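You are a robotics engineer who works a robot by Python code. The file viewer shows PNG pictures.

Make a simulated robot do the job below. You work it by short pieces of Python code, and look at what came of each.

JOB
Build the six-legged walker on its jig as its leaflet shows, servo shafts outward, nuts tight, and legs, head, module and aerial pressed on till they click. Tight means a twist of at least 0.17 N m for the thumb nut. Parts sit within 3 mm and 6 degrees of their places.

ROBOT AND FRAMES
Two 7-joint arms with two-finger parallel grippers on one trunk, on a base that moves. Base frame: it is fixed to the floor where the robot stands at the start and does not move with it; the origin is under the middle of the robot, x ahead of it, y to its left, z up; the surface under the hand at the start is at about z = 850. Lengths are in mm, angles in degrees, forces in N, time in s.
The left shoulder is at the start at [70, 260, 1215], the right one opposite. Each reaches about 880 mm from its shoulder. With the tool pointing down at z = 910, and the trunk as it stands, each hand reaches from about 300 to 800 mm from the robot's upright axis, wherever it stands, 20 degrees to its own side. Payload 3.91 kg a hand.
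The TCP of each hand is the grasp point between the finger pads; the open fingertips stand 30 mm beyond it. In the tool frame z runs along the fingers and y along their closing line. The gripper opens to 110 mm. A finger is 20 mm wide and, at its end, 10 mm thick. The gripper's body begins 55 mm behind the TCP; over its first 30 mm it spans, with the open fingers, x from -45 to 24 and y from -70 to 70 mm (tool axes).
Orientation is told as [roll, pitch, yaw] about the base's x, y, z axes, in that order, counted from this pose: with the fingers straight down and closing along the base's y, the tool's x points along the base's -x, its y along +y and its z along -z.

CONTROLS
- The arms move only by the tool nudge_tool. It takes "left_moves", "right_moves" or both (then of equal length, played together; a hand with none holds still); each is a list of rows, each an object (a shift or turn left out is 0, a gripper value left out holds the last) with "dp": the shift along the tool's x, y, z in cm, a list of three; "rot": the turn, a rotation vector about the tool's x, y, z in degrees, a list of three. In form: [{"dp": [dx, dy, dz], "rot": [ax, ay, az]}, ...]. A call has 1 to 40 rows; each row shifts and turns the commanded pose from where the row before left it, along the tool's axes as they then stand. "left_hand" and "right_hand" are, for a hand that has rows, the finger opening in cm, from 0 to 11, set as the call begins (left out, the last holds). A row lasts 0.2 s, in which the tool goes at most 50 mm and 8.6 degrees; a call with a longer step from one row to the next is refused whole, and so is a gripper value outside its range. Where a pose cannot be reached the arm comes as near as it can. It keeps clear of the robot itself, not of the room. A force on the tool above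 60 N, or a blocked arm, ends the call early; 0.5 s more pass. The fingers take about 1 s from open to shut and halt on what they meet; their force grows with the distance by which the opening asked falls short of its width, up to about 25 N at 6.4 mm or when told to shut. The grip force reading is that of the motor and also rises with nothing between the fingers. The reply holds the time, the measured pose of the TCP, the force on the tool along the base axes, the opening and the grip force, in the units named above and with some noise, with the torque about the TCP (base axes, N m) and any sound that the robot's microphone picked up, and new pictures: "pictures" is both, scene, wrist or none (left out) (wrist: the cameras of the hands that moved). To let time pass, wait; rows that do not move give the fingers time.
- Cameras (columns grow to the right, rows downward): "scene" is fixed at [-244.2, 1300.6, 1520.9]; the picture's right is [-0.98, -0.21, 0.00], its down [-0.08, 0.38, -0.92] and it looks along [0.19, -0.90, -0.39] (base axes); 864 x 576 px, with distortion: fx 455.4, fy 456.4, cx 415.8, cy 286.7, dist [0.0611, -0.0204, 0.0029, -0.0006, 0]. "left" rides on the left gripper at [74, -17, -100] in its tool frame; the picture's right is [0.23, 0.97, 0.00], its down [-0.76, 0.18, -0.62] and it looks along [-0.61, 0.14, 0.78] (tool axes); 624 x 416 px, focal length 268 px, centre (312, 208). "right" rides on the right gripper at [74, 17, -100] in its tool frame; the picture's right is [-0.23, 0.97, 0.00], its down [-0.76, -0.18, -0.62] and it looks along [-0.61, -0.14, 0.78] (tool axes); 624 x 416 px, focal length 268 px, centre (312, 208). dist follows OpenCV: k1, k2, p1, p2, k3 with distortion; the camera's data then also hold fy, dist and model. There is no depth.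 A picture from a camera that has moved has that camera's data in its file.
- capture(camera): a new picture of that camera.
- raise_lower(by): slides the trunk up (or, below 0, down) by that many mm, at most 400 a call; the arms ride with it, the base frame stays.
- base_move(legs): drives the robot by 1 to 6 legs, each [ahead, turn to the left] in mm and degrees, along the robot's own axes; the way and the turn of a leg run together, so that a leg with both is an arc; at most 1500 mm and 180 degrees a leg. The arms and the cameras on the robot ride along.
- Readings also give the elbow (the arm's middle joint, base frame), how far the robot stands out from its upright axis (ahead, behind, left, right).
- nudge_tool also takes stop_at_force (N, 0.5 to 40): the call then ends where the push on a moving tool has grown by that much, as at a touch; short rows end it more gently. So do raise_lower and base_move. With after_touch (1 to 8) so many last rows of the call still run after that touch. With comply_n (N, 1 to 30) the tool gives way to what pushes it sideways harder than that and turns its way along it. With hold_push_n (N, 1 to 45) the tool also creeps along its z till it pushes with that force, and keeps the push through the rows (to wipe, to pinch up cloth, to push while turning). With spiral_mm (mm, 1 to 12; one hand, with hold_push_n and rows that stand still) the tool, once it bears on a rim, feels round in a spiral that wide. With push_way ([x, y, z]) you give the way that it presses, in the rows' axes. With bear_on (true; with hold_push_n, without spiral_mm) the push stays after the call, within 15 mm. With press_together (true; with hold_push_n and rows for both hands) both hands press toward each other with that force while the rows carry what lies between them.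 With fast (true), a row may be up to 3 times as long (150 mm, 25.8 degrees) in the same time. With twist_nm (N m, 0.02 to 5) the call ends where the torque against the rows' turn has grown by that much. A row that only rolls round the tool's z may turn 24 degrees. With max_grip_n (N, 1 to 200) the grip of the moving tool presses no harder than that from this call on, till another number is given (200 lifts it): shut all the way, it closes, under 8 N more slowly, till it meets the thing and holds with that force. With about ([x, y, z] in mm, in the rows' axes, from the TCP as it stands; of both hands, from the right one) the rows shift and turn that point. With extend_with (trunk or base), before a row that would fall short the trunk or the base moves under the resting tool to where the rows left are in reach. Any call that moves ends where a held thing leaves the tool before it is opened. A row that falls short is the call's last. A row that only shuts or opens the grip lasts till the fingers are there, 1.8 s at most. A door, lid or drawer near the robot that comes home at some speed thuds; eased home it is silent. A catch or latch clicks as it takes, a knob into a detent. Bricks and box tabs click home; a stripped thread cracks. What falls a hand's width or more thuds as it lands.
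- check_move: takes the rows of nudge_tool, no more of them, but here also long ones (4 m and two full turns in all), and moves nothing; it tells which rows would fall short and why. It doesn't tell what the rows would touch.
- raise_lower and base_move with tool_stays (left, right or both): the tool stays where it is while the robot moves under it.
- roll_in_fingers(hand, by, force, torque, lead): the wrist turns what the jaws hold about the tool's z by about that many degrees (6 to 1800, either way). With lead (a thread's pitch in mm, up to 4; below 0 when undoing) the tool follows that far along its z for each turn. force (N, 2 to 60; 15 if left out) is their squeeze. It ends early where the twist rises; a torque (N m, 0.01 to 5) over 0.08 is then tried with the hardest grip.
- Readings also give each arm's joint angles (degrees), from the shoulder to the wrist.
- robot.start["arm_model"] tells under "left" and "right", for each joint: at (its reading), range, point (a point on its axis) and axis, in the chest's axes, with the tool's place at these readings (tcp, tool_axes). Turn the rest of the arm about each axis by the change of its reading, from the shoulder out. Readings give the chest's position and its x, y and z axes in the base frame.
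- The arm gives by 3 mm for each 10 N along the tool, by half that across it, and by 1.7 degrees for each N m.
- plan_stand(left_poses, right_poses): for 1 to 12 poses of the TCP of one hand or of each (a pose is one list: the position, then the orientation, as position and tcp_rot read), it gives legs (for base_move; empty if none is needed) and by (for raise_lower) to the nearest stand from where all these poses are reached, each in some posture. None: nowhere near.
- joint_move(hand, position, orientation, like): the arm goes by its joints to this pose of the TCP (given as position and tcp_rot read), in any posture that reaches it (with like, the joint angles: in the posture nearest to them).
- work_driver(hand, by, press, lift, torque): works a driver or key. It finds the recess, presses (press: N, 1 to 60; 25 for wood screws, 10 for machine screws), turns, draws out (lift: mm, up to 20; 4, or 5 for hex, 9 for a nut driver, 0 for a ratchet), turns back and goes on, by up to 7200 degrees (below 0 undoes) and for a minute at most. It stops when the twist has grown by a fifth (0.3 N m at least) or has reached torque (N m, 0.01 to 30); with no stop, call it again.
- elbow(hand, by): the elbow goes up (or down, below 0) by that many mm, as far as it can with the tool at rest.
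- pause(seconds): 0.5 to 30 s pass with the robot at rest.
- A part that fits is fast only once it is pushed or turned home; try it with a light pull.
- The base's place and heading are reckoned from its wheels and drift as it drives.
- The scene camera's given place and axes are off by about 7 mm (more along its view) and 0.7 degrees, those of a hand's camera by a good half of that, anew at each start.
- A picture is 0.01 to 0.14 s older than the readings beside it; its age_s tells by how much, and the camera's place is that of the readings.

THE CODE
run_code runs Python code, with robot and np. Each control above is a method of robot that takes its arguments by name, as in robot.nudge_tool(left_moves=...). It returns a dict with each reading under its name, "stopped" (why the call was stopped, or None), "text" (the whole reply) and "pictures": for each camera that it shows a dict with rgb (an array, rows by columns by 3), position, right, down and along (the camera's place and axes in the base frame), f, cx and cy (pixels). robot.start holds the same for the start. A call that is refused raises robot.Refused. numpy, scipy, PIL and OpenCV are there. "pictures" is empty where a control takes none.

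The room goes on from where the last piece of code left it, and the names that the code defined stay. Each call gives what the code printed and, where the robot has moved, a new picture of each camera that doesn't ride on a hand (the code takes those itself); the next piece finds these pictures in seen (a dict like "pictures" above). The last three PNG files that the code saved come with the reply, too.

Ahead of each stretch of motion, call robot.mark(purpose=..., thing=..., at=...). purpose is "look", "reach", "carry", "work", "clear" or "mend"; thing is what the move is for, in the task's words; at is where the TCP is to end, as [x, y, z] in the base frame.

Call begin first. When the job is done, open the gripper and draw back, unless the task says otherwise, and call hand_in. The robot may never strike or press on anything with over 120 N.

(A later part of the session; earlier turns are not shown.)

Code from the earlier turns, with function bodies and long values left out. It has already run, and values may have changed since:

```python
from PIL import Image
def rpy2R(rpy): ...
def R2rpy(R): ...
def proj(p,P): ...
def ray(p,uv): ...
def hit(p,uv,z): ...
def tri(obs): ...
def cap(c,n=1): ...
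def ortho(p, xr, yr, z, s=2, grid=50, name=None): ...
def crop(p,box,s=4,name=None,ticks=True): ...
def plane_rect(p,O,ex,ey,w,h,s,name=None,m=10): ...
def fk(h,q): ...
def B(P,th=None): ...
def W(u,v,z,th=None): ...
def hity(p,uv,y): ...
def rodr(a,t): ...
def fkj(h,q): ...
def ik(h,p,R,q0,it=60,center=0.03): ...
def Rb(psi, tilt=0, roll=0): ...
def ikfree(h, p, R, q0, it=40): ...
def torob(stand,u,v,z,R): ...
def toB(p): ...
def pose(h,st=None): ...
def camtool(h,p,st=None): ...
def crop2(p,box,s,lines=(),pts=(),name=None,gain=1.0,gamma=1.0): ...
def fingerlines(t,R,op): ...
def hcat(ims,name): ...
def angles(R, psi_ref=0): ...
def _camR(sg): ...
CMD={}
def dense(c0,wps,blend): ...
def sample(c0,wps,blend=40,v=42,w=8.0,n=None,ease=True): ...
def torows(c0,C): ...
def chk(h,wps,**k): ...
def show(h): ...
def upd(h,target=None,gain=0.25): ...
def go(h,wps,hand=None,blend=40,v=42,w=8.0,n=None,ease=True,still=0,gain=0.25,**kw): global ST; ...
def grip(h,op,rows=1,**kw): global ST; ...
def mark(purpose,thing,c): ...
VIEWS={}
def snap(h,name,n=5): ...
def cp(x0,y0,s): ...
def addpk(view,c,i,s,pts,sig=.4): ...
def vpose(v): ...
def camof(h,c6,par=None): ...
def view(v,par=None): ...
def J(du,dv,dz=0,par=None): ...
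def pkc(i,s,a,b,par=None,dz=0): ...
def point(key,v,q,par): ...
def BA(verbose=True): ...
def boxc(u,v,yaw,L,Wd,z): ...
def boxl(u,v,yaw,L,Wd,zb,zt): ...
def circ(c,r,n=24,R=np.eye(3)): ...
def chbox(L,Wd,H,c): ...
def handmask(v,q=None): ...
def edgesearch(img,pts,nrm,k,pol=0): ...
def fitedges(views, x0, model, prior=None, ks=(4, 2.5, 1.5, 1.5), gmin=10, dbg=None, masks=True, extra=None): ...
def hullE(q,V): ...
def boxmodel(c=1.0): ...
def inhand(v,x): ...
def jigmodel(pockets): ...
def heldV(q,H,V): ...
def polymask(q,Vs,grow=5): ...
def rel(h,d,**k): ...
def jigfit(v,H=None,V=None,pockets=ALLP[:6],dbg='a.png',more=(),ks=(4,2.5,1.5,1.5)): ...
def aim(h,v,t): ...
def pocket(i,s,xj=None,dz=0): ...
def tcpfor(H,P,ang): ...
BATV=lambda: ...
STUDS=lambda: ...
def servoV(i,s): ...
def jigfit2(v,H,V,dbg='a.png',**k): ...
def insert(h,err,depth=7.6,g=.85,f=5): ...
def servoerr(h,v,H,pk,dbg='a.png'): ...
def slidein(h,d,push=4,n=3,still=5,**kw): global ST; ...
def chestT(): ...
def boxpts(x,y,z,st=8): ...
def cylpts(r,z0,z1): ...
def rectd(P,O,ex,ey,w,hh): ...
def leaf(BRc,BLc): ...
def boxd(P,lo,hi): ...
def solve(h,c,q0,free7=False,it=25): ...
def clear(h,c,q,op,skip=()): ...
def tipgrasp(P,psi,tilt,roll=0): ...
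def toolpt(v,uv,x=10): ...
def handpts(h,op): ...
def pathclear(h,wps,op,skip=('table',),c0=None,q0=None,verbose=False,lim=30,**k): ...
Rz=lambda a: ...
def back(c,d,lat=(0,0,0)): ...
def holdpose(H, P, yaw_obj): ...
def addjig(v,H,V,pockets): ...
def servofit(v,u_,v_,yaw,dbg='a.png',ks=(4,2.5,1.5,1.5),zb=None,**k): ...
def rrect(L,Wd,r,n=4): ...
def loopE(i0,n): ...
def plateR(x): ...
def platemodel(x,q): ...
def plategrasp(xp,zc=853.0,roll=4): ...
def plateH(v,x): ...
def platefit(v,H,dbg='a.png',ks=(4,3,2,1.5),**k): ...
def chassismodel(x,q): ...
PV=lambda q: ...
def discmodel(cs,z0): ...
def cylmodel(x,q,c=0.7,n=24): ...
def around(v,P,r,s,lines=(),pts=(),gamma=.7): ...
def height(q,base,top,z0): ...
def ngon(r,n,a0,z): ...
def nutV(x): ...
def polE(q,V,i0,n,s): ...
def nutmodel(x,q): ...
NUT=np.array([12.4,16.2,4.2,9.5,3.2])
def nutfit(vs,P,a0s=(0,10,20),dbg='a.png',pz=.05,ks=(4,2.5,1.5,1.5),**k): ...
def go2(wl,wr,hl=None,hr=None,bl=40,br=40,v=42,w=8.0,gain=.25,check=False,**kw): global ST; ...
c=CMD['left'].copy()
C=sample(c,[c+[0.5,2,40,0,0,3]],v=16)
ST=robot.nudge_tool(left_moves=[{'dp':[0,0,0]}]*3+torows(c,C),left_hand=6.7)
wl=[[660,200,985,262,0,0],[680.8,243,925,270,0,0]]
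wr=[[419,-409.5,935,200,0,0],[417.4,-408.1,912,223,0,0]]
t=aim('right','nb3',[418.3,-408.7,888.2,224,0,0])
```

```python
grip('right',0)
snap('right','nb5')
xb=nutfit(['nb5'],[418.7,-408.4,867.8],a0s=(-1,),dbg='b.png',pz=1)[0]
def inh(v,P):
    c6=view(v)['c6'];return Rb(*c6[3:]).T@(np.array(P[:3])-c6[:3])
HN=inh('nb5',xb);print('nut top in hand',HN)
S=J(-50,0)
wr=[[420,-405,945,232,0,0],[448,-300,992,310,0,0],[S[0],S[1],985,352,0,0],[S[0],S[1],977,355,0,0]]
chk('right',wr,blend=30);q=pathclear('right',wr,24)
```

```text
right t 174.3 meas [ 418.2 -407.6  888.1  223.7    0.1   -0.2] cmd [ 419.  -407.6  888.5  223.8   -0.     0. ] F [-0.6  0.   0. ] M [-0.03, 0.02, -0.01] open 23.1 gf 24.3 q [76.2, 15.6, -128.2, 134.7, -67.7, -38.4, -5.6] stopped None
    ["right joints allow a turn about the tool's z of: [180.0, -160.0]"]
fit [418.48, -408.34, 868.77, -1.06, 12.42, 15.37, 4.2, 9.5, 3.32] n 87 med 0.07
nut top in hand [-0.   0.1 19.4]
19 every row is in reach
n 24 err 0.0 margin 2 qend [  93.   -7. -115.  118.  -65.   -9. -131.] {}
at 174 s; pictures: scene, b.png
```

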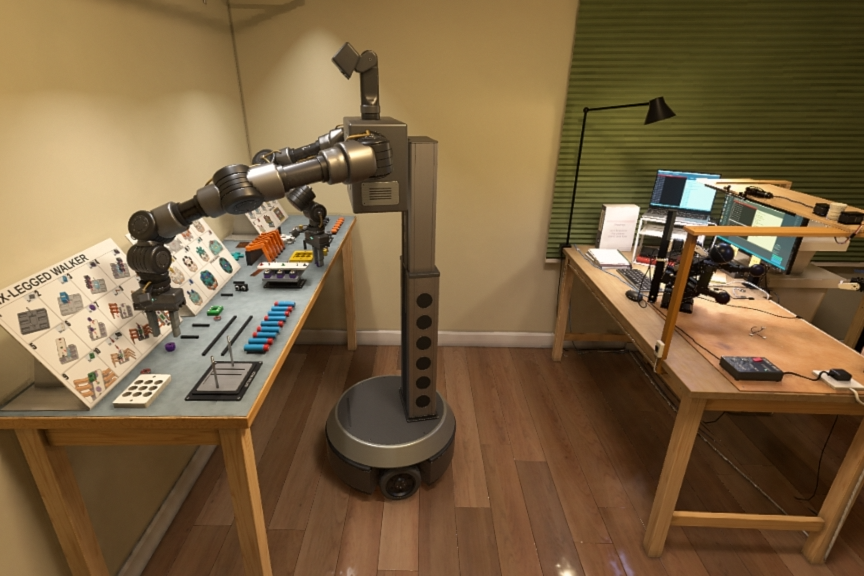

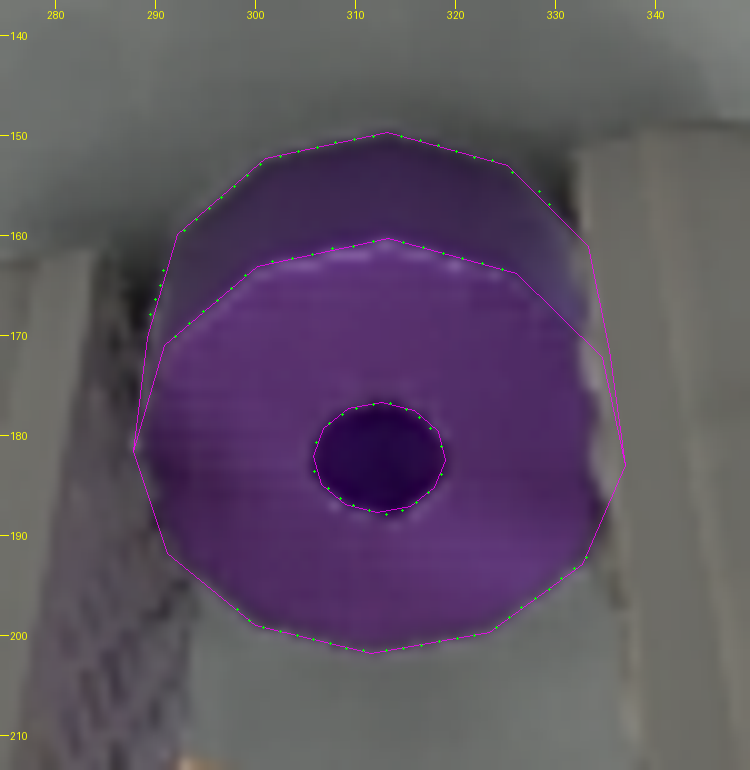

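```python
wr=[[420,-405,945,235,0,0],[448,-300,992,325,0,0],[S[0],S[1],987,380,0,0],[S[0],S[1],977,385,0,0]]
chk('right',wr,blend=30)
mark('carry','thumb nut',wr[-1])
go('right',wr,blend=30)
snap('right','nb6');q=view('nb6');print(q['c6'])
Image.fromarray(VIEWS['nb6']['rgb']).resize((1248,832),Image.BICUBIC).save('a.png')
def nutmask(HN):
    def f(v,q):
        R=Rb(*q['c6'][3:]);P=q['c6'][:3]+R@HN
        return polymask(q,[nutV(np.r_[0,0,0,0,NUT])+P],grow=7)
    return f
xp=fitedges(['nb6'],[502.5,-223.3,923,0.3,0,0,176,58.05,8.1,3.6,8.08,78],platemodel,[10,10,10,5,1,1,.02,.05,.1,.1,.1,.02],ks=(6,4,3,2,1.5),dbg='b.png',extra=nutmask(HN))
```

```text
23 every row is in reach
right t 179.3 meas [ 451.4 -223.5  976.4  384.9   -0.1   -0. ] cmd [ 452.1 -223.1  976.9  385.    -0.     0. ] F [ 0.2 -0.7 -0.5] M [-0.07, 0.03, 0.0] open 23.1 gf 24.9 q [93.2, -6.4, -114.3, 118.5, -66.7, -8.6, -160.4] stopped None
    ["right joints allow a turn about the tool's z of: [330.0, -10.0]"]
[ 451.7 -223.8  976.5  384.9   -0.     0. ]
fit [502.3, -223.09, 925.01, 0.43, -0.04, 1.21, 176.0, 58.05, 8.07, 3.6, 8.03, 78.0] n 227 med 0.07
at 179 s; pictures: scene, a.png, b.png
```

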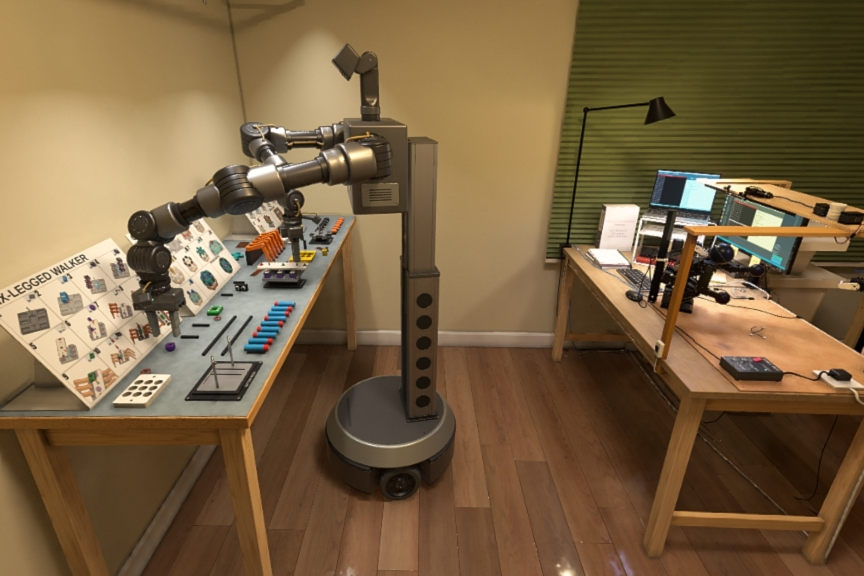

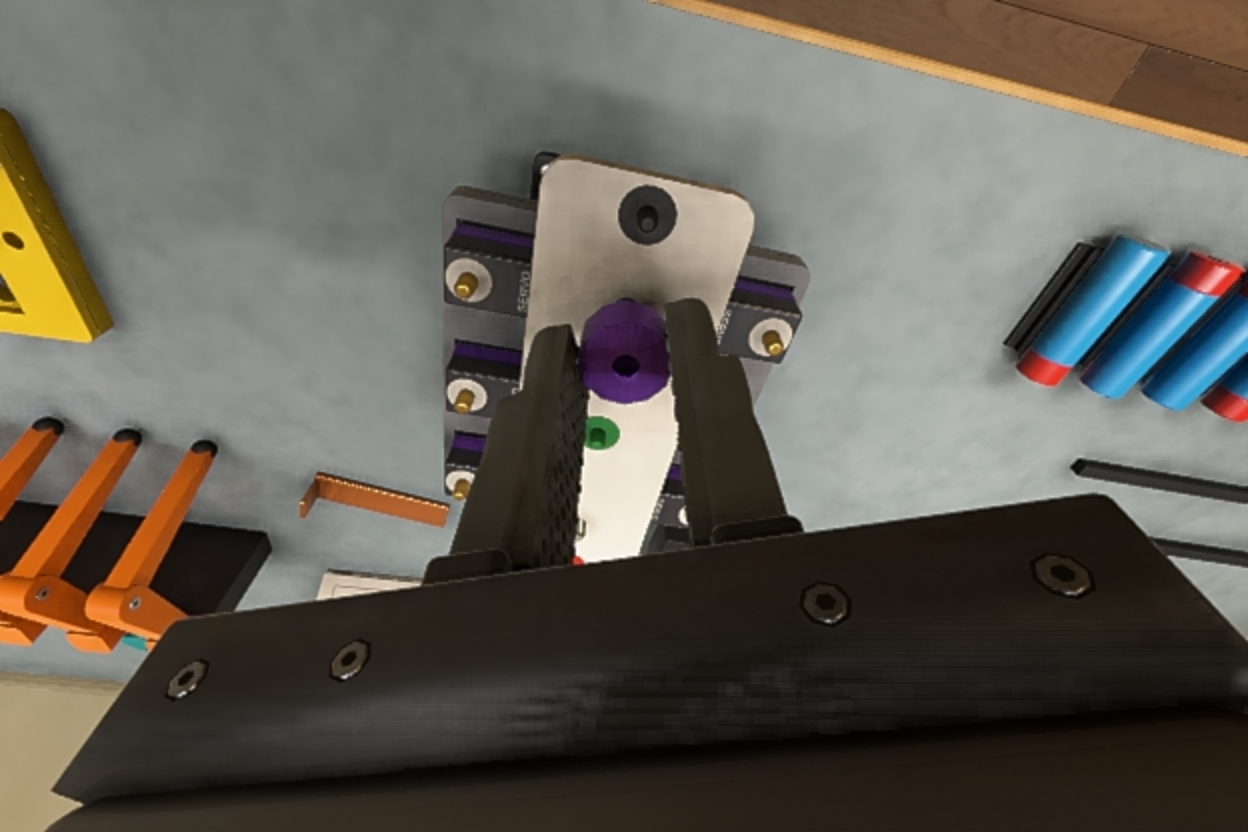

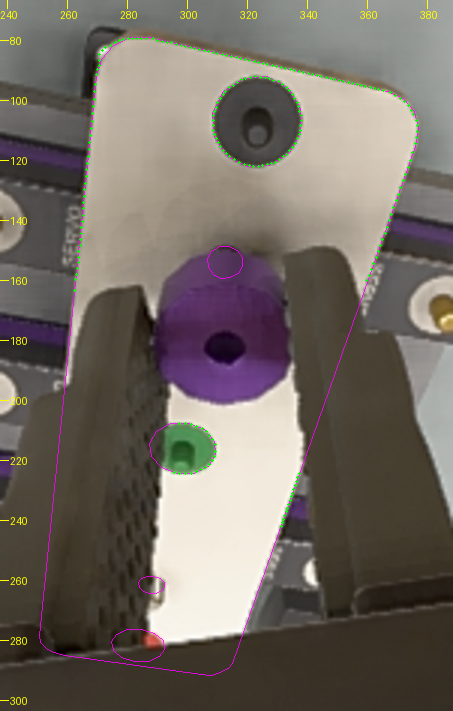

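```python
x=fitedges(['nb6'],[0,0,1,7.0,48],discmodel([(-1,1),(-1,-1),(0,-1),(1,-1)],916.5),[10,10,10,1,.05],dbg='a.png',extra=nutmask(HN))
q=view('nb6');R=Rb(*q['c6'][3:])
xn=fitedges(['nb6'],np.r_[q['c6'][:3]+R@HN,-1+161,NUT,0,0],nutmodel,[10,10,.5,30,.05,.05,.05,.05,.3,3,3],dbg='b.png')
print(inh('nb6',xn))
print('hole',xp[:3]+plateR(xp)@[-50,0,0],'stud',J(-50,0)+np.r_[x[:2],0],'nut',xn[:3])
```

```text
fit [0.9, 0.28, -2.22, 7.22, 49.52] n 85 med 0.13
fit [452.03, -223.63, 956.39, 159.76, 12.37, 16.19, 4.21, 9.5, 3.32, 0.29, -0.63] n 82 med 0.13
[-0.4 -0.  20.1]
hole [ 452.3 -223.5  925. ] stud [ 453.2 -222.6  897.1] nut [ 452.  -223.6  956.4]
at 179 s; pictures: a.png, b.png
```

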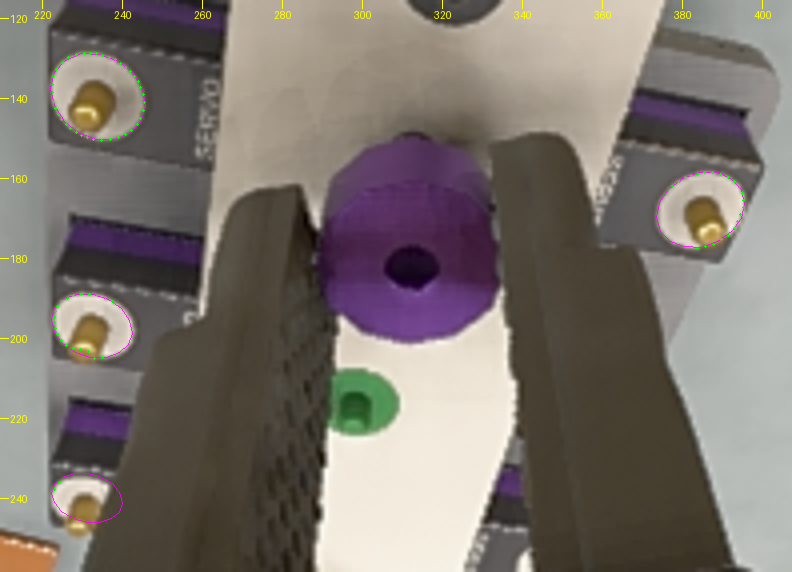

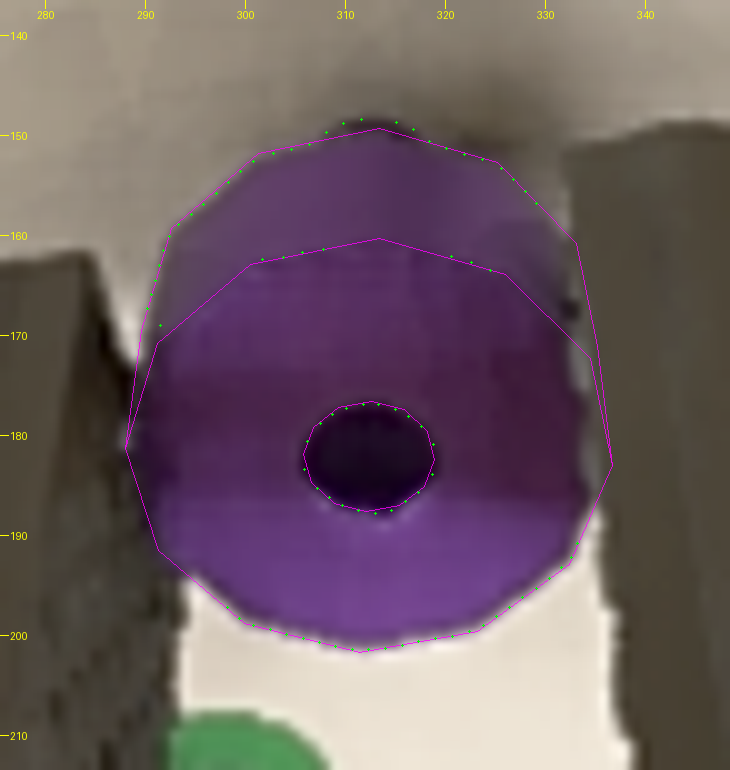

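```python
mark('carry','thumb nut',[452.3,-223,966])
c=CMD['right'].copy()
go('right',[c+[.1,.4,-3,0,0,0],c+[.1,.4,-15,0,0,0]],blend=1,v=2.2,stop_at_force=4,still=1,gain=0)
def platerel(v,HN,dbg='b.png',x0=None):
    xp=fitedges([v],[502.3,-223.1,925,0.43,0,0.8,176,58.05,8.1,3.6,8.05,78] if x0 is None else x0,platemodel,[10,10,10,5,1,1,.02,.05,.1,.1,.1,.02],ks=(6,4,3,2,1.5),dbg=dbg,extra=nutmask(HN))
    c6=view(v)['c6'];P=c6[:3]+Rb(*c6[3:])@HN
    for s in(-1,1):
        Hh=xp[:3]+plateR(xp)@[50*s,0,0]
        if abs(P[0]-Hh[0])<30:print('nut top - hole',np.round(P-Hh,2).tolist())
    return xp
HN=np.array([-.3,0,20.0])
snap('right','nb7');xp=platerel('nb7',HN)
around('nb7',view('nb7')['c6'][:3]-[0,0,25],45,9).save('a.png')
```

```text
right t 181.2 meas [ 453.4 -222.4  969.1  384.9   -0.1   -0. ] cmd [ 453.4 -222.4  969.1  384.9   -0.1   -0. ] F [-0.1 -0.9  0.3] M [0.02, -0.02, 0.0] open 23.1 gf 24.7 q [92.3, -6.6, -114.9, 117.4, -66.5, -9.1, -161.2] stopped stopped in row 7 (right hand): the force on the tool changed by as much as was asked; the commanded pose now lies on the row's line, as far along as the tool got
    ["right joints allow a turn about the tool's z of: [330.0, -10.0]", "stopped in row 7 (right hand): the force on the tool changed by as much as was asked; the commanded pose now lies on the row's line, as far along as the tool got"]
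fit [502.83, -223.09, 924.41, 0.33, -0.14, 1.17, 176.0, 58.05, 8.09, 3.6, 8.03, 78.0] n 238 med 0.08
nut top - hole [0.56, 1.63, 24.96]
nb7 (267, 131, 357, 221) 9
at 181 s; pictures: scene, b.png, a.png
```

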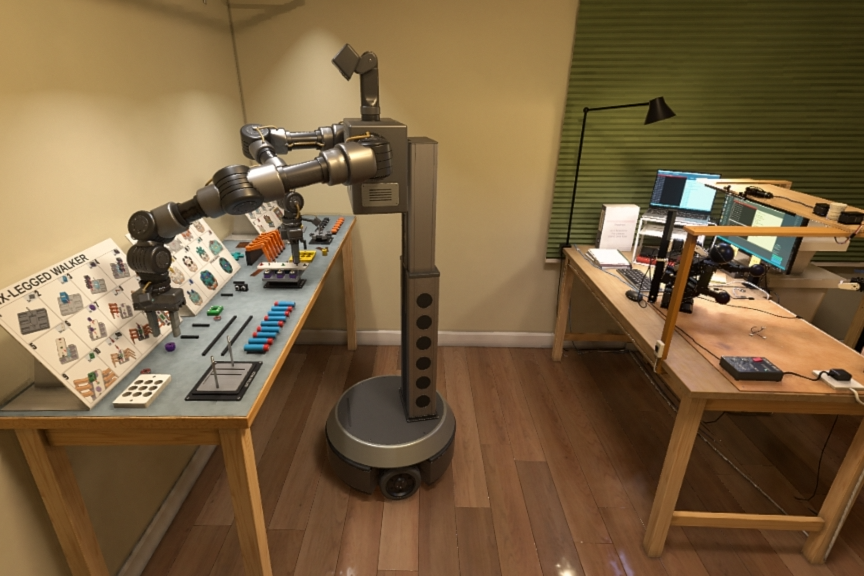

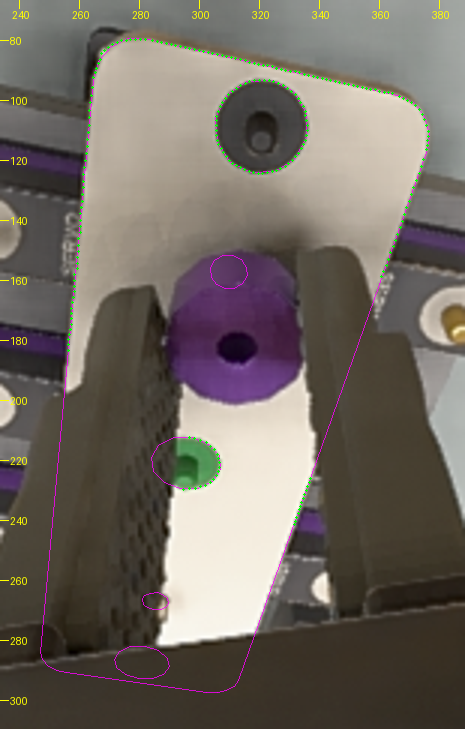

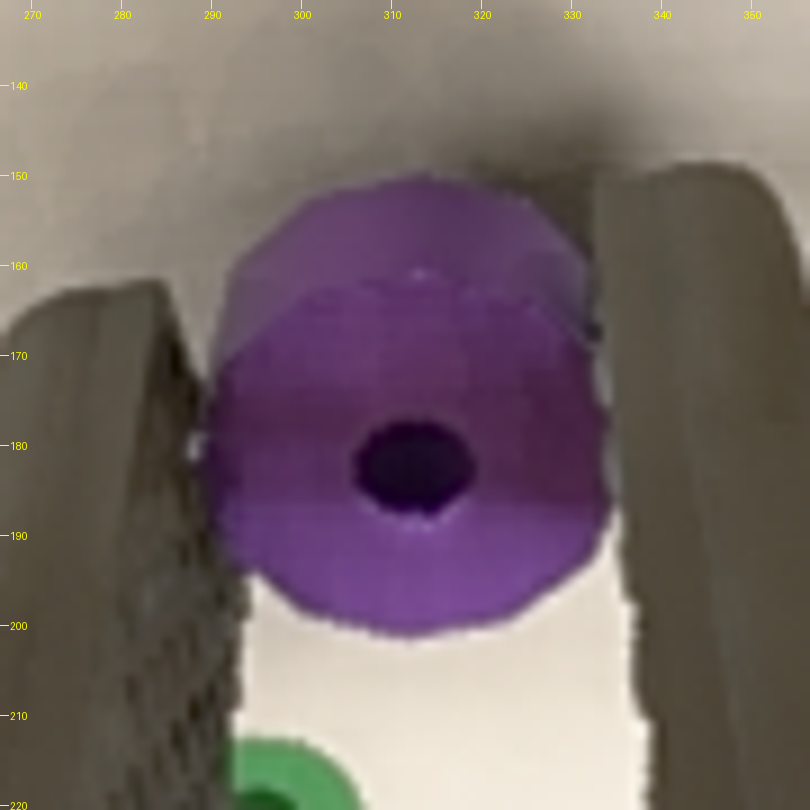

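```python
slidein('right',[-0.7,-1.1],push=3.5,n=3,still=3)
snap('right','nb8');xp=platerel('nb8',HN)
```

```text
right t 182.7 meas [ 453.  -225.3  964.   384.9   -0.1   -0. ] cmd [ 453.  -225.3  964.   384.9   -0.1   -0. ] F [ 0.  -0.4  0.2] M [0.01, -0.02, 0.04] open 23.1 gf 25.6 q [91.6, -6.6, -115.4, 117.2, -66.3, -9.9, -161.3] stopped None
    ["right joints allow a turn about the tool's z of: [330.0, -10.0]"]
fit [503.65, -224.34, 925.01, 0.33, -0.17, 1.03, 176.0, 58.05, 8.12, 3.6, 8.05, 78.0] n 228 med 0.08
nut top - hole [-0.84, 0.34, 19.31]
at 183 s; pictures: scene, b.png
```

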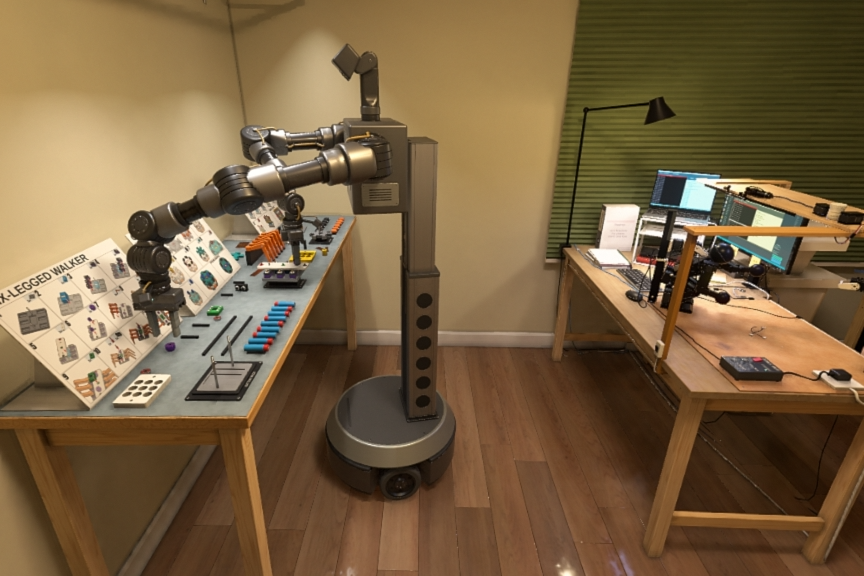

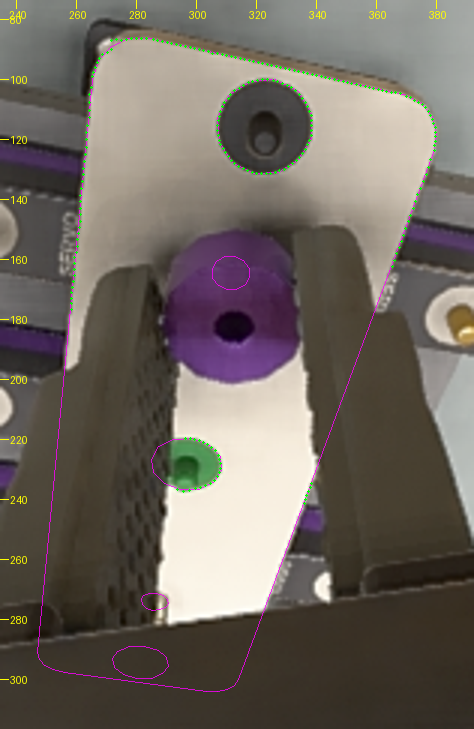

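```python
def turn(h,deg,push=None,step=18,still=0,**kw):
    global ST
    n=int(np.ceil(abs(deg)/step))+1;w=np.ones(n);w[0]=w[-1]=.5;w=w/w.sum()*deg
    if push:kw['hold_push_n']=push
    psi0=CMD[h][3];q0=ST[h+'_joint angles'][6]
    ST=robot.nudge_tool(**{h+'_moves':[{'rot':[0,0,float(a)]} for a in w]+[{'dp':[0,0,0]}]*still},**kw)
    CMD[h][3]=psi0-abs(ST[h+'_joint angles'][6]-q0)*np.sign(deg);upd(h);show(h)
mark('work','thumb nut',[452.5,-224,962])
turn('right',320,push=3.5,twist_nm=0.12)
snap('right','nb9');xp=platerel('nb9',HN)
Image.fromarray(VIEWS['nb9']['rgb']).resize((1248,832),Image.BICUBIC).save('a.png')
```

```text
right t 186.9 meas [ 452.  -223.1  961.6   64.8    0.2   -0.2] cmd [ 452.  -223.1  961.6   64.8    0.2   -0.2] F [-1.5  0.3  2.4] M [-0.02, 0.0, -0.01] open 22.7 gf 24.7 q [79.2, -2.4, -101.2, 115.7, -84.8, -14.4, 155.8] stopped None
    ["right joints allow a turn about the tool's z of: [10.0, -330.0]"]
fit [502.24, -223.97, 925.74, 1.12, 1.03, 0.98, 176.0, 58.08, 8.13, 3.64, 7.8, 78.42] n 386 med 0.25
nut top - hole [-0.49, 2.19, 15.22]
at 187 s; pictures: scene, b.png, a.png
```

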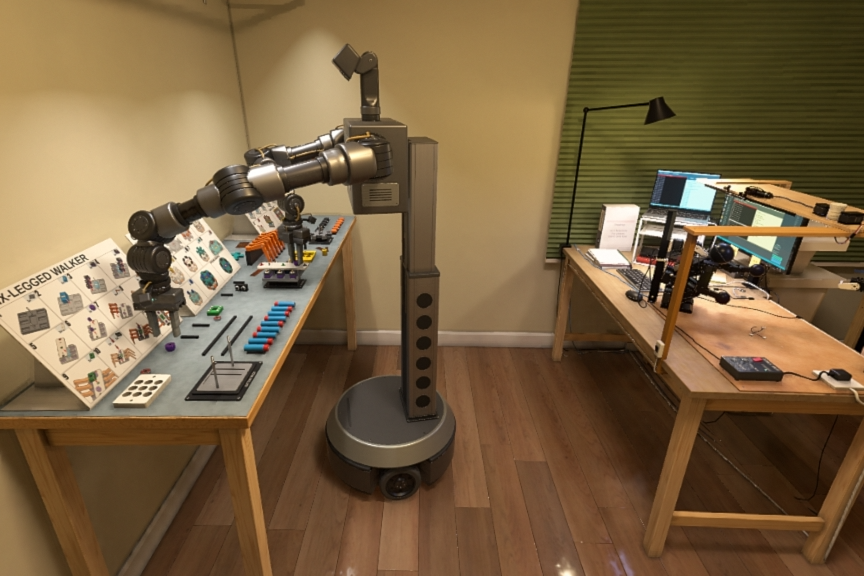

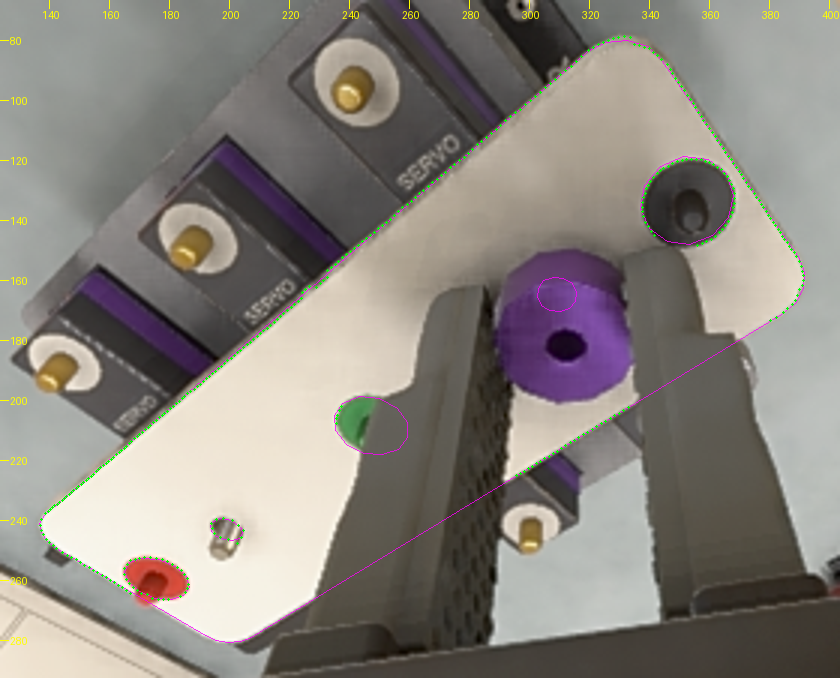

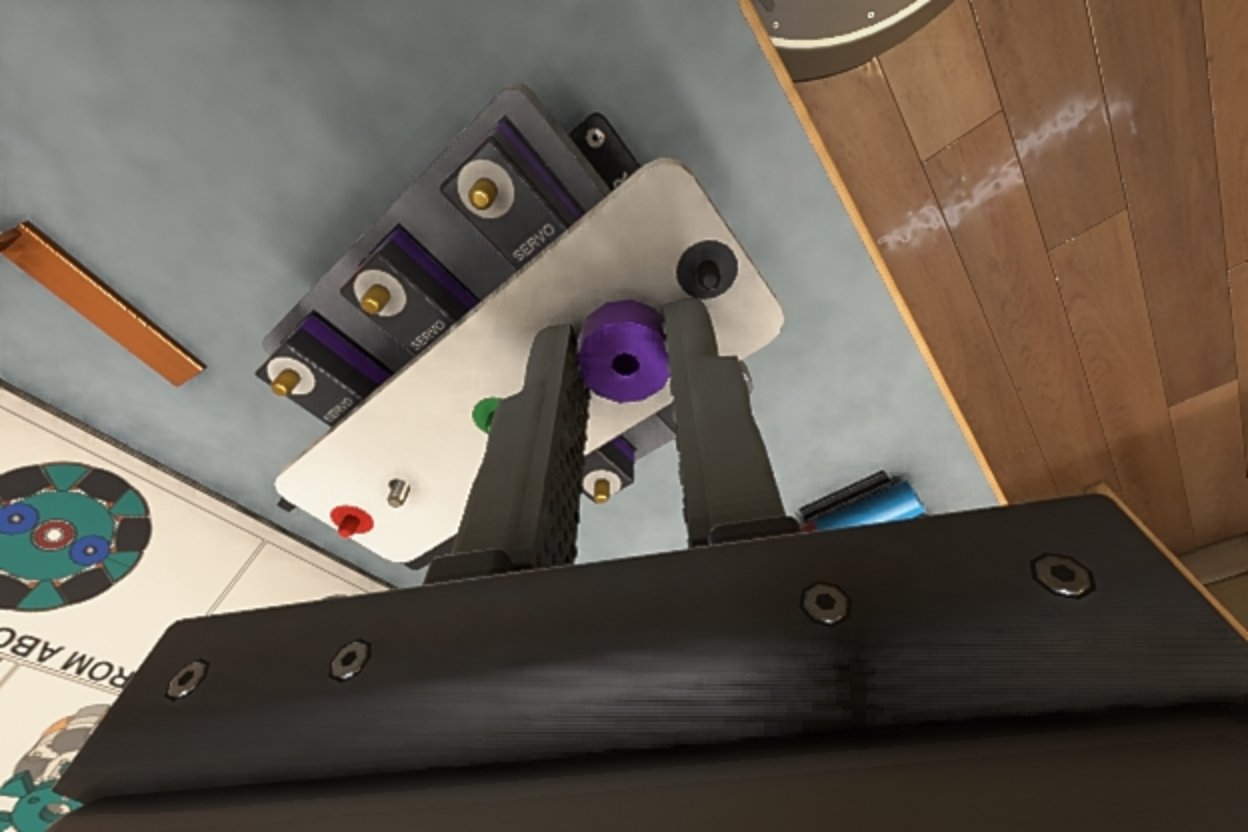

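```python
def platemodel2(x,q):
    V,E=platemodel(x,q)
    if q is None:return V,None
    n0=len(rrect(*x[6:9]));out=[]
    for a,b,s in E:
        if a<n0:
            d=V[b]-V[a];nn=np.array([d[1],-d[0],0]);m=(V[a]+V[b])/2
            if nn@(m-x[:3])<0:nn=-nn
            if nn@(q['position']-m)>0:continue
        elif a<n0+24: continue
        out.append((a,b,s))
    return V,out
def platerel(v,HN,dbg='b.png',x0=None,pr=.3,extra=None):
    xp=fitedges([v],[502.6,-223.3,925,0.35,0,0.5,176,58.05,8.1,3.6,8.05,78] if x0 is None else x0,platemodel2,[10,10,10,5,pr,pr,.01,.01,.1,.1,.05,.01],ks=(5,3,2,1.5),dbg=dbg,extra=extra or (nutmask(HN) if HN is not None else None))
    if HN is None:return xp
    c6=view(v)['c6'];P=c6[:3]+Rb(*c6[3:])@HN
    for s in(-1,1):
        Hh=xp[:3]+plateR(xp)@[50*s,0,0]
        if abs(P[0]-Hh[0])<30:print('nut top - hole',np.round(P-Hh,2).tolist())
    return xp
for v in['nb7','nb8','nb9']:xp=platerel(v,HN)
x=fitedges(['nb9'],[0,-1,2,7.0,48],discmodel([(-1,1),(-1,-1),(0,-1),(1,-1),(0,1)][1:],916.5),[10,10,10,1,.01],extra=nutmask(HN))
q=view('nb9');R=Rb(*q['c6'][3:])
xn=fitedges(['nb9'],np.r_[q['c6'][:3]+R@HN,-1+161-320,NUT,0,0],nutmodel,[10,10,.5,30,.05,.05,.05,.05,.3,3,3]);print(inh('nb9',xn))
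P=xp[:3]+plateR(xp)@[78,0,0];P2=xp[:3]+plateR(xp)@[50,0,0];P3=xp[:3]+plateR(xp)@[-78,0,0]
hcat([around('nb9',(P+P2)/2,30,14,[circ(P+[0,0,7],2.2),circ(P,3),circ(P2+[0,0,9],2),circ(P2,3.6)]),around('nb9',P3,20,14,[circ(P3+[0,0,7],2.2),circ(P3,3)],gamma=.5)],'a.png')
```

```text
fit [502.84, -223.02, 924.42, 0.36, -0.11, 0.59, 176.0, 58.05, 8.13, 3.6, 8.03, 78.0] n 166 med 0.1
nut top - hole [0.56, 1.58, 24.92]
fit [503.65, -224.29, 925.01, 0.35, -0.11, 0.6, 176.0, 58.05, 8.12, 3.6, 8.05, 78.0] n 152 med 0.12
nut top - hole [-0.83, 0.31, 19.25]
fit [502.38, -223.03, 924.16, 0.34, -0.13, 1.15, 176.0, 58.05, 8.15, 3.6, 8.06, 78.0] n 147 med 0.11
nut top - hole [-0.62, 0.57, 17.81]
fit [-0.33, -1.03, -0.29, 7.14, 48.0] n 147 med 0.25
fit [451.87, -222.86, 941.48, -165.52, 12.38, 16.19, 4.21, 9.5, 3.32, 0.61, -0.14] n 92 med 0.09
[-0.2 -0.1 20.4]
nb9 (157, 221, 217, 281) 14
nb9 (332, 114, 372, 154) 14
at 187 s; pictures: b.png, a.png
```

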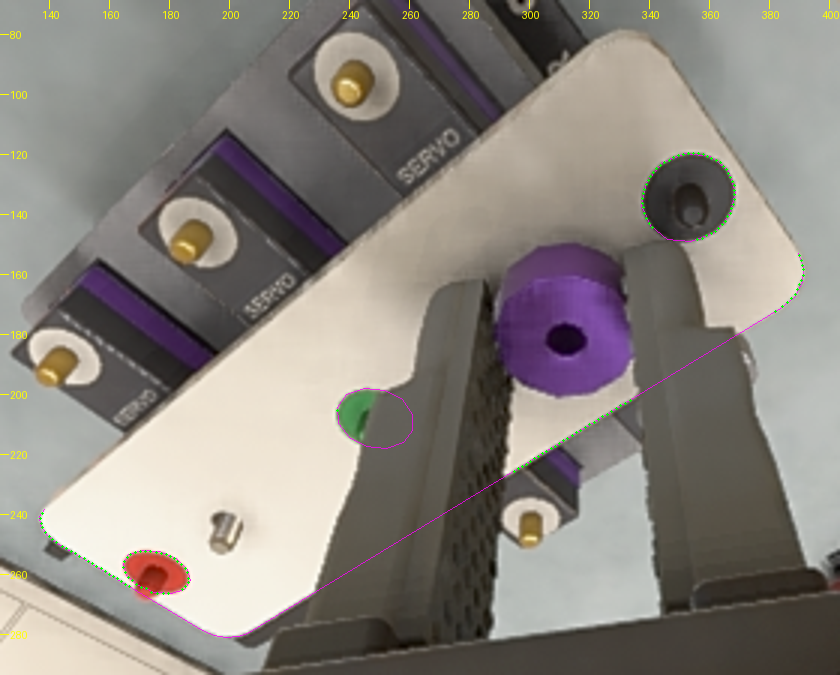

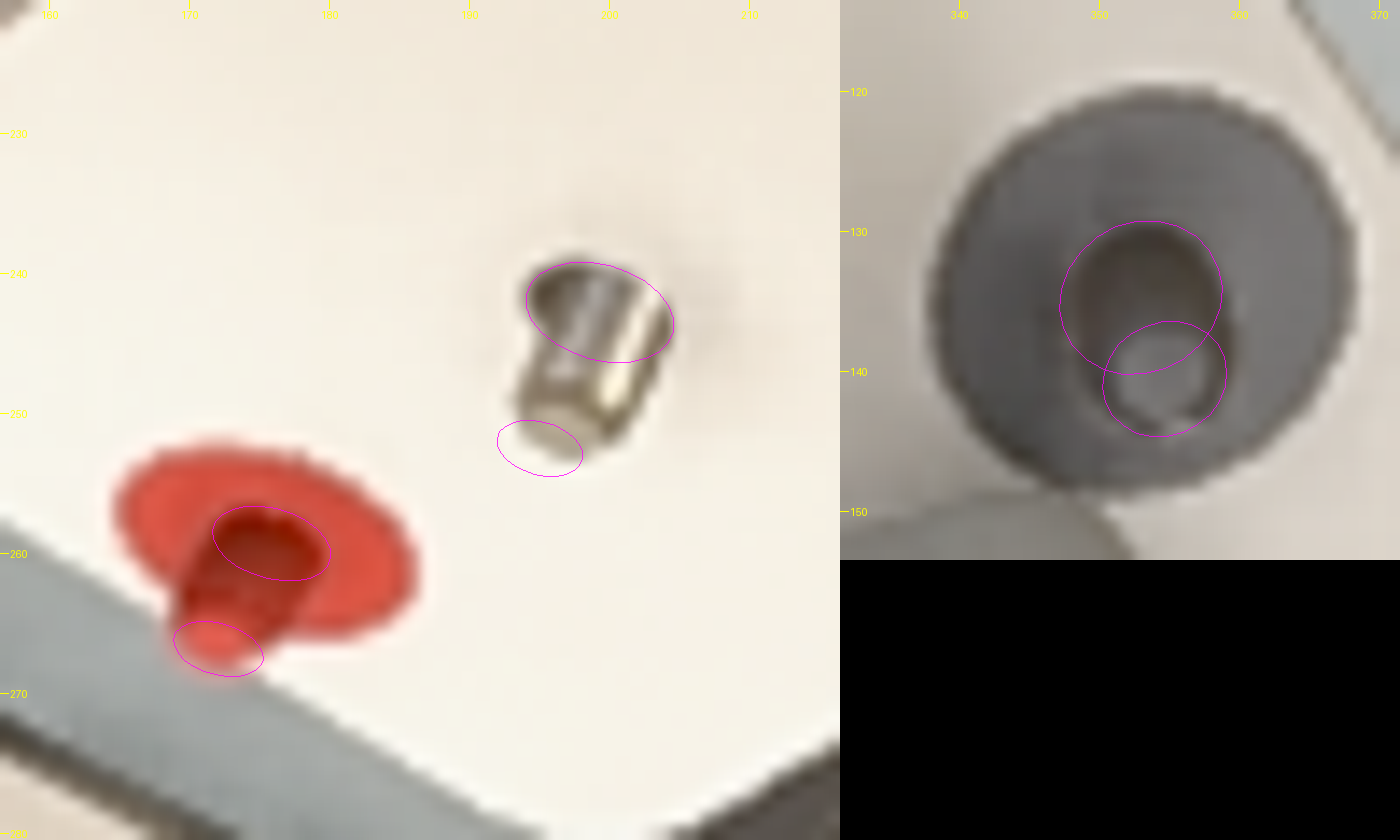

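```python
def rewind(h,deg,rise=0,op=31,step=22,shift=(0,0)):
    global ST
    R=Rb(*CMD[h][3:]);d=np.array([shift[0],shift[1],rise]);dp=R.T@d/10
    n=int(np.ceil((deg-8)/step-.5))+1;w=np.ones(n);w[-1]=.5;w=w/w.sum()*(deg-8)
    rows=[{'dp':[0,0,0]},{'dp':[float(a) for a in dp],'rot':[0,0,-8]}]+[{'rot':[0,0,-float(a)]} for a in w]
    ST=robot.nudge_tool(**{h+'_moves':rows,h+'_hand':op/10});t=CMD[h]+np.r_[d,deg,0,0];upd(h,t);show(h)
rewind('right',295,rise=2.8)
snap('right','nb10');xp=platerel('nb10',HN)
q=view('nb10');R=Rb(*q['c6'][3:])
xn=nutfit(['nb10'],xp[:3]+plateR(xp)@[-50,0,17.5],a0s=(14.5,),pz=3)[0];print(inh('nb10',xn),xn[:3]-(xp[:3]+plateR(xp)@[-50,0,0]))
```

```text
right t 190.7 meas [ 451.4 -222.8  964.2  359.9    0.4   -0.1] cmd [ 451.9 -223.1  964.4  359.8    0.3   -0.2] F [-0.3  0.1  0.1] M [0.0, 0.02, 0.01] open 31.4 gf 0.1 q [96.7, -9.8, -122.2, 117.8, -57.3, -9.1, -134.7] stopped None
    ["right joints allow a turn about the tool's z of: [310.0, -40.0]"]
fit [502.74, -223.02, 924.99, 0.49, -0.17, 1.61, 176.0, 58.05, 8.12, 3.6, 8.04, 78.0] n 155 med 0.1
nut top - hole [-0.97, 0.56, 18.8]
fit [452.28, -222.88, 941.51, 14.22, 12.41, 16.19, 4.21, 9.5, 3.38] n 149 med 0.12
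[-0.8 -0.  22.1] [-0.5  0.6 16.7]
at 191 s; pictures: scene, b.png, a.png
```

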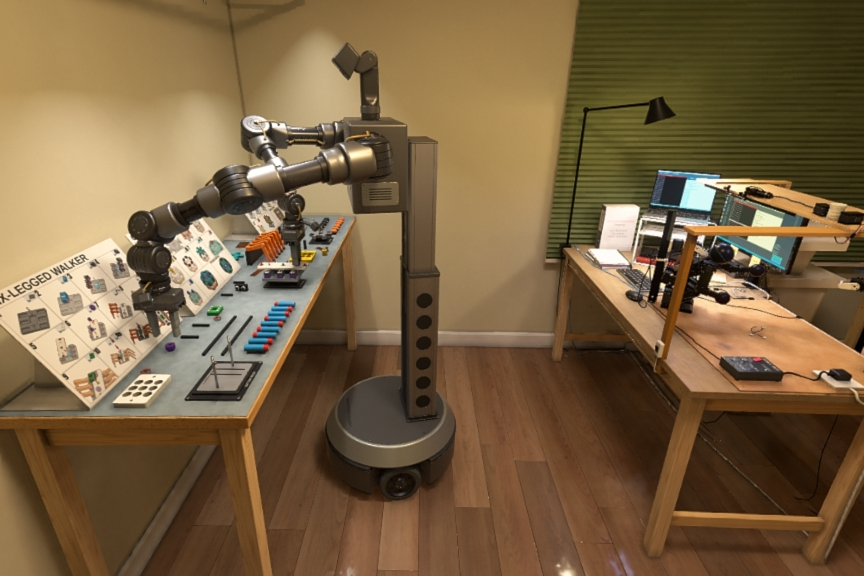

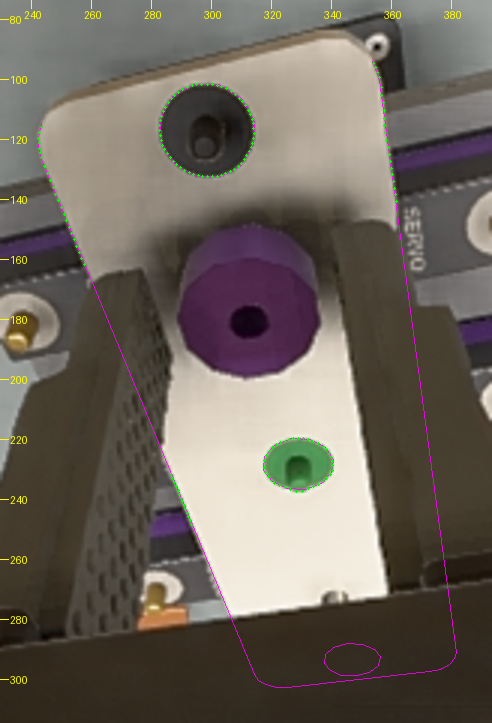

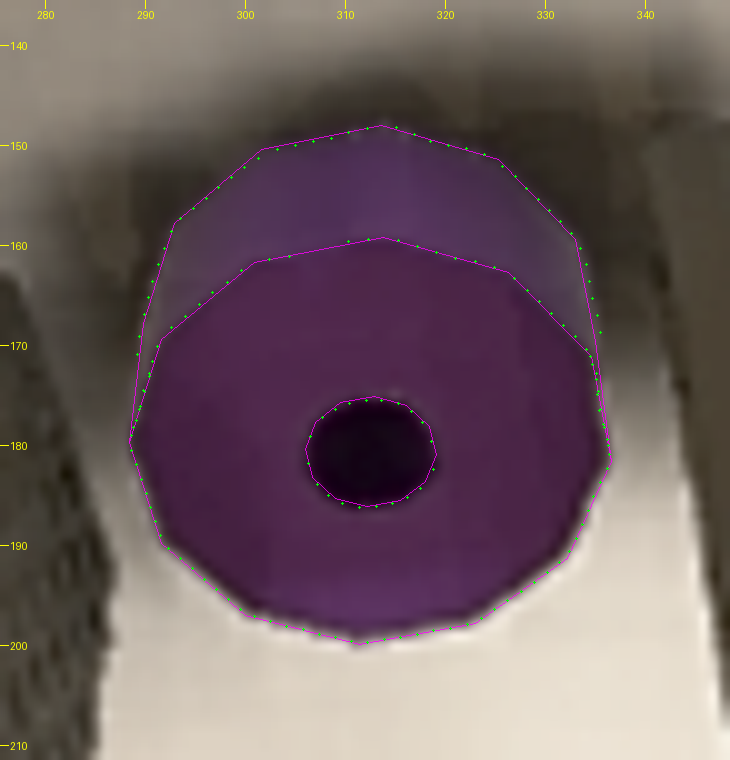

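```python
mark('work','thumb nut',[452,-223,963])
ST=robot.roll_in_fingers(hand='right',by=720,force=15,torque=0.25,lead=1.0)
print(ST['text']);upd('right');show('right')
snap('right','nb11');xp=platerel('nb11',HN)
for a in(0,15):
    xn=nutfit(['nb11'],xp[:3]+plateR(xp)@[-50,0,16.5],a0s=(a,),pz=3)[0];print(inh('nb11',xn),xn[:3]-(xp[:3]+plateR(xp)@[-50,0,0]))
```

```text
time_s: 227.8
left_position: [623.9, 367.2, 925.7]
left_tcp_rot: [0.2, 0.2, -79.4]
left_ft_force: [-0.4, -0.3, -1.1]
left_mean force: [0.22, -0.18, 0.0]
left_moment: [-0.01, 0.01, -0.02]
left_opening: 41.9
left_grasp_force: 0.1
left_joint angles: [84.0, 22.4, -125.3, 37.7, -60.3, 24.5, 11.4]
left_elbow: [421.2, 260.8, 1274.4]
right_position: [487.3, -134.7, 961.4]
right_tcp_rot: [0.4, 0.2, -169.4]
right_ft_force: [0.3, -0.5, 1.3]
right_mean force: [-0.01, 0.3, 0.15]
right_moment: [0.02, 0.02, 0.01]
right_opening: 38.2
right_grasp_force: 0.0
right_joint angles: [80.6, -3.1, -103.1, 115.3, -83.0, -13.6, 41.1]
right_elbow: [664.0, -277.0, 1265.6]
trunk travel left (down, up): [-843.0, 97.0]
robot x, y, heading: [175.1, -259.0, 22.9]
stands out: [715.0, 284.0, 502.0, 323.0]
chest position: [176.8, -258.1, 1333.3]
chest axes: [[0.9209, 0.3898, -0.0003], [-0.3898, 0.9209, -0.0001], [0.0002, 0.0002, 1.0]]
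fingers rolled: 720.0
strokes: 5
right t 227.8 meas [ 453.4 -223.6  961.4  539.8   -0.2   -0.4] cmd [ 453.4 -223.6  961.4  539.8   -0.2   -0.4] F [ 0.2 -0.5  1.3] M [0.02, 0.02, 0.01] open 38.2 gf 0.0 q [80.6, -3.1, -103.1, 115.3, -83.0, -13.6, 41.1] stopped None
    ['fingers rolled: 720.0', 'strokes: 5']
fit [502.73, -223.05, 922.32, 0.3, 0.05, -0.24, 176.0, 58.05, 8.1, 3.6, 8.1, 78.0] n 402 med 0.07
nut top - hole [-0.49, -0.39, 19.6]
fit [451.96, -222.92, 939.67, -4.2, 12.41, 16.2, 4.2, 9.5, 3.39] n 138 med 0.24
[-0.6 -0.8 22.3] [-0.8  0.4 17.3]
fit [451.89, -222.89, 939.51, 15.81, 12.41, 16.19, 4.21, 9.5, 3.4] n 139 med 0.12
[-0.7 -0.8 22.5] [-0.8  0.4 17.1]
at 228 s; pictures: scene, b.png, a.png
```

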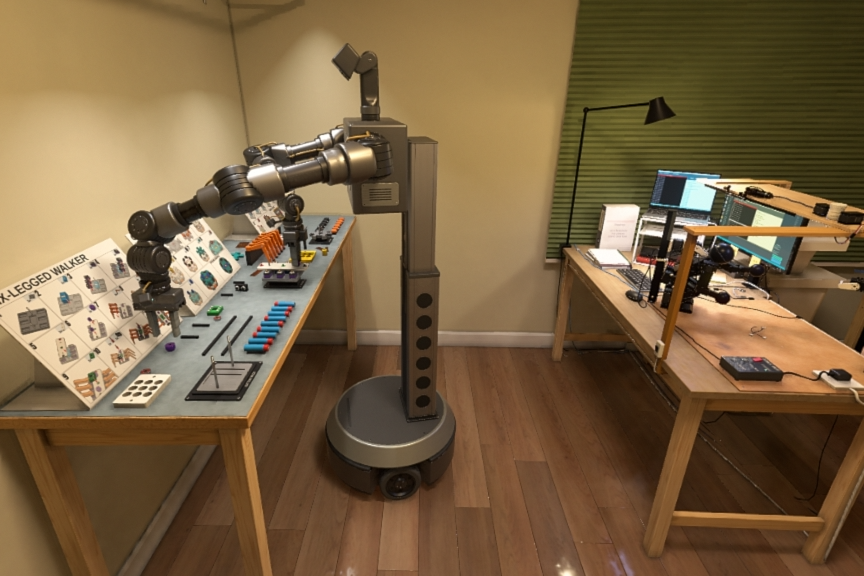

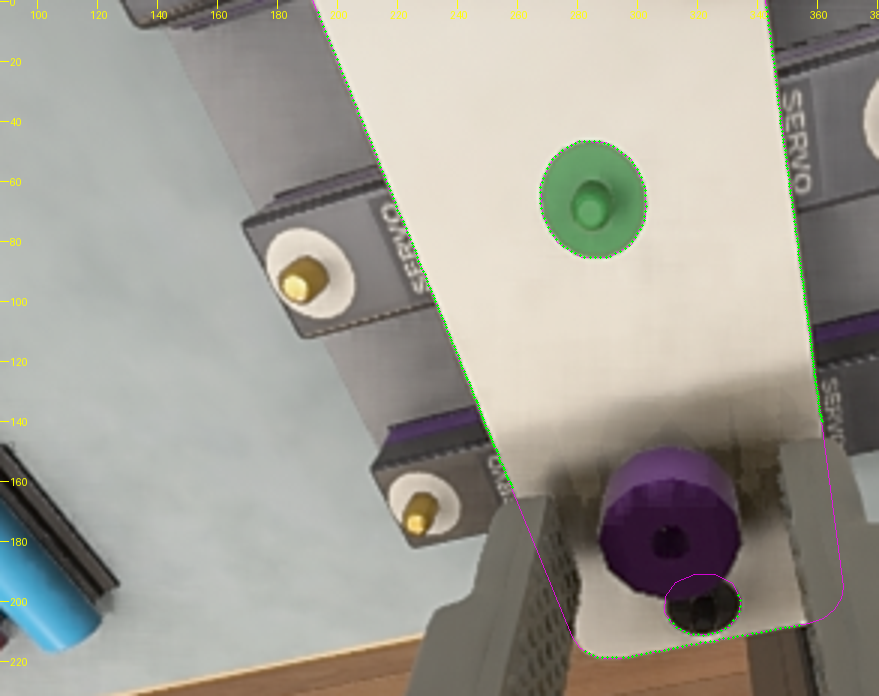

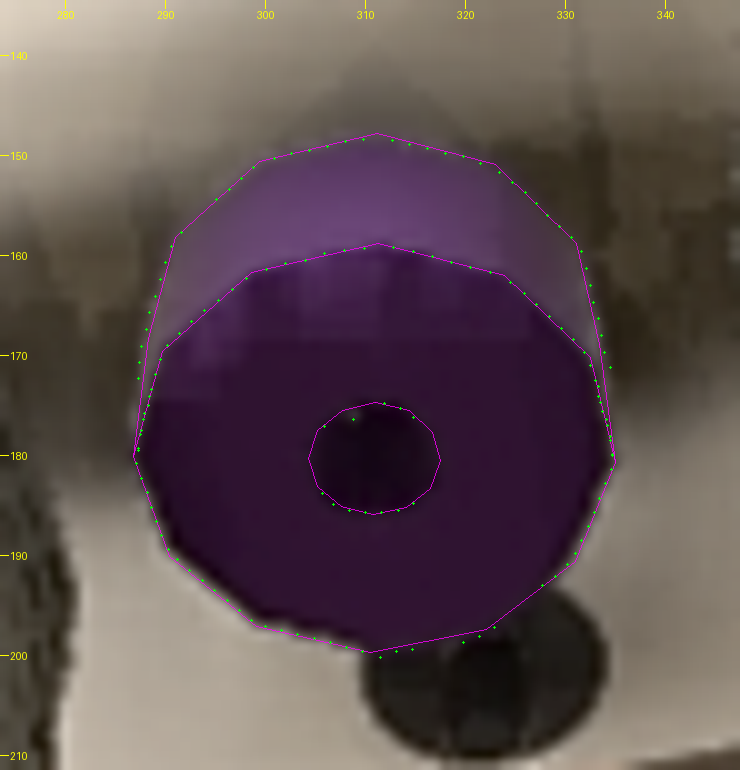

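```python
CMD['right'][3]-=360
VIEWS['nb11']['meas'][3]-=360;VIEWS['nb11']['meas2'][3]-=360;VIEWS['nb11']['cmd'][3]-=360
x=fitedges(['nb11'],[0,0,0,7.0,48],discmodel([(-1,1),(0,1),(0,-1)],916.5),[10,10,10,.05,.01],extra=nutmask(HN),dbg='a.png')
x=fitedges(['nb10'],[0,0,0,7.0,48],discmodel([(-1,1),(-1,-1),(0,-1)],916.5),[10,10,10,.05,.01],extra=nutmask(HN))
Image.fromarray(VIEWS['nb11']['rgb']).resize((1248,832),Image.BICUBIC).save('b.png')
s=toB(cap('scene',5))
uv=proj(s,J(0,0,20))
crop(s,(int(uv[0])-60,int(uv[1])-50,int(uv[0])+60,int(uv[1])+40),8,'c.png')
```

```text
fit [0.22, -0.38, 2.27, 6.99, 48.0] n 160 med 0.3
fit [-1.31, 0.27, 2.55, 6.99, 48.0] n 68 med 0.1
at 228 s; pictures: a.png, b.png, c.png
```

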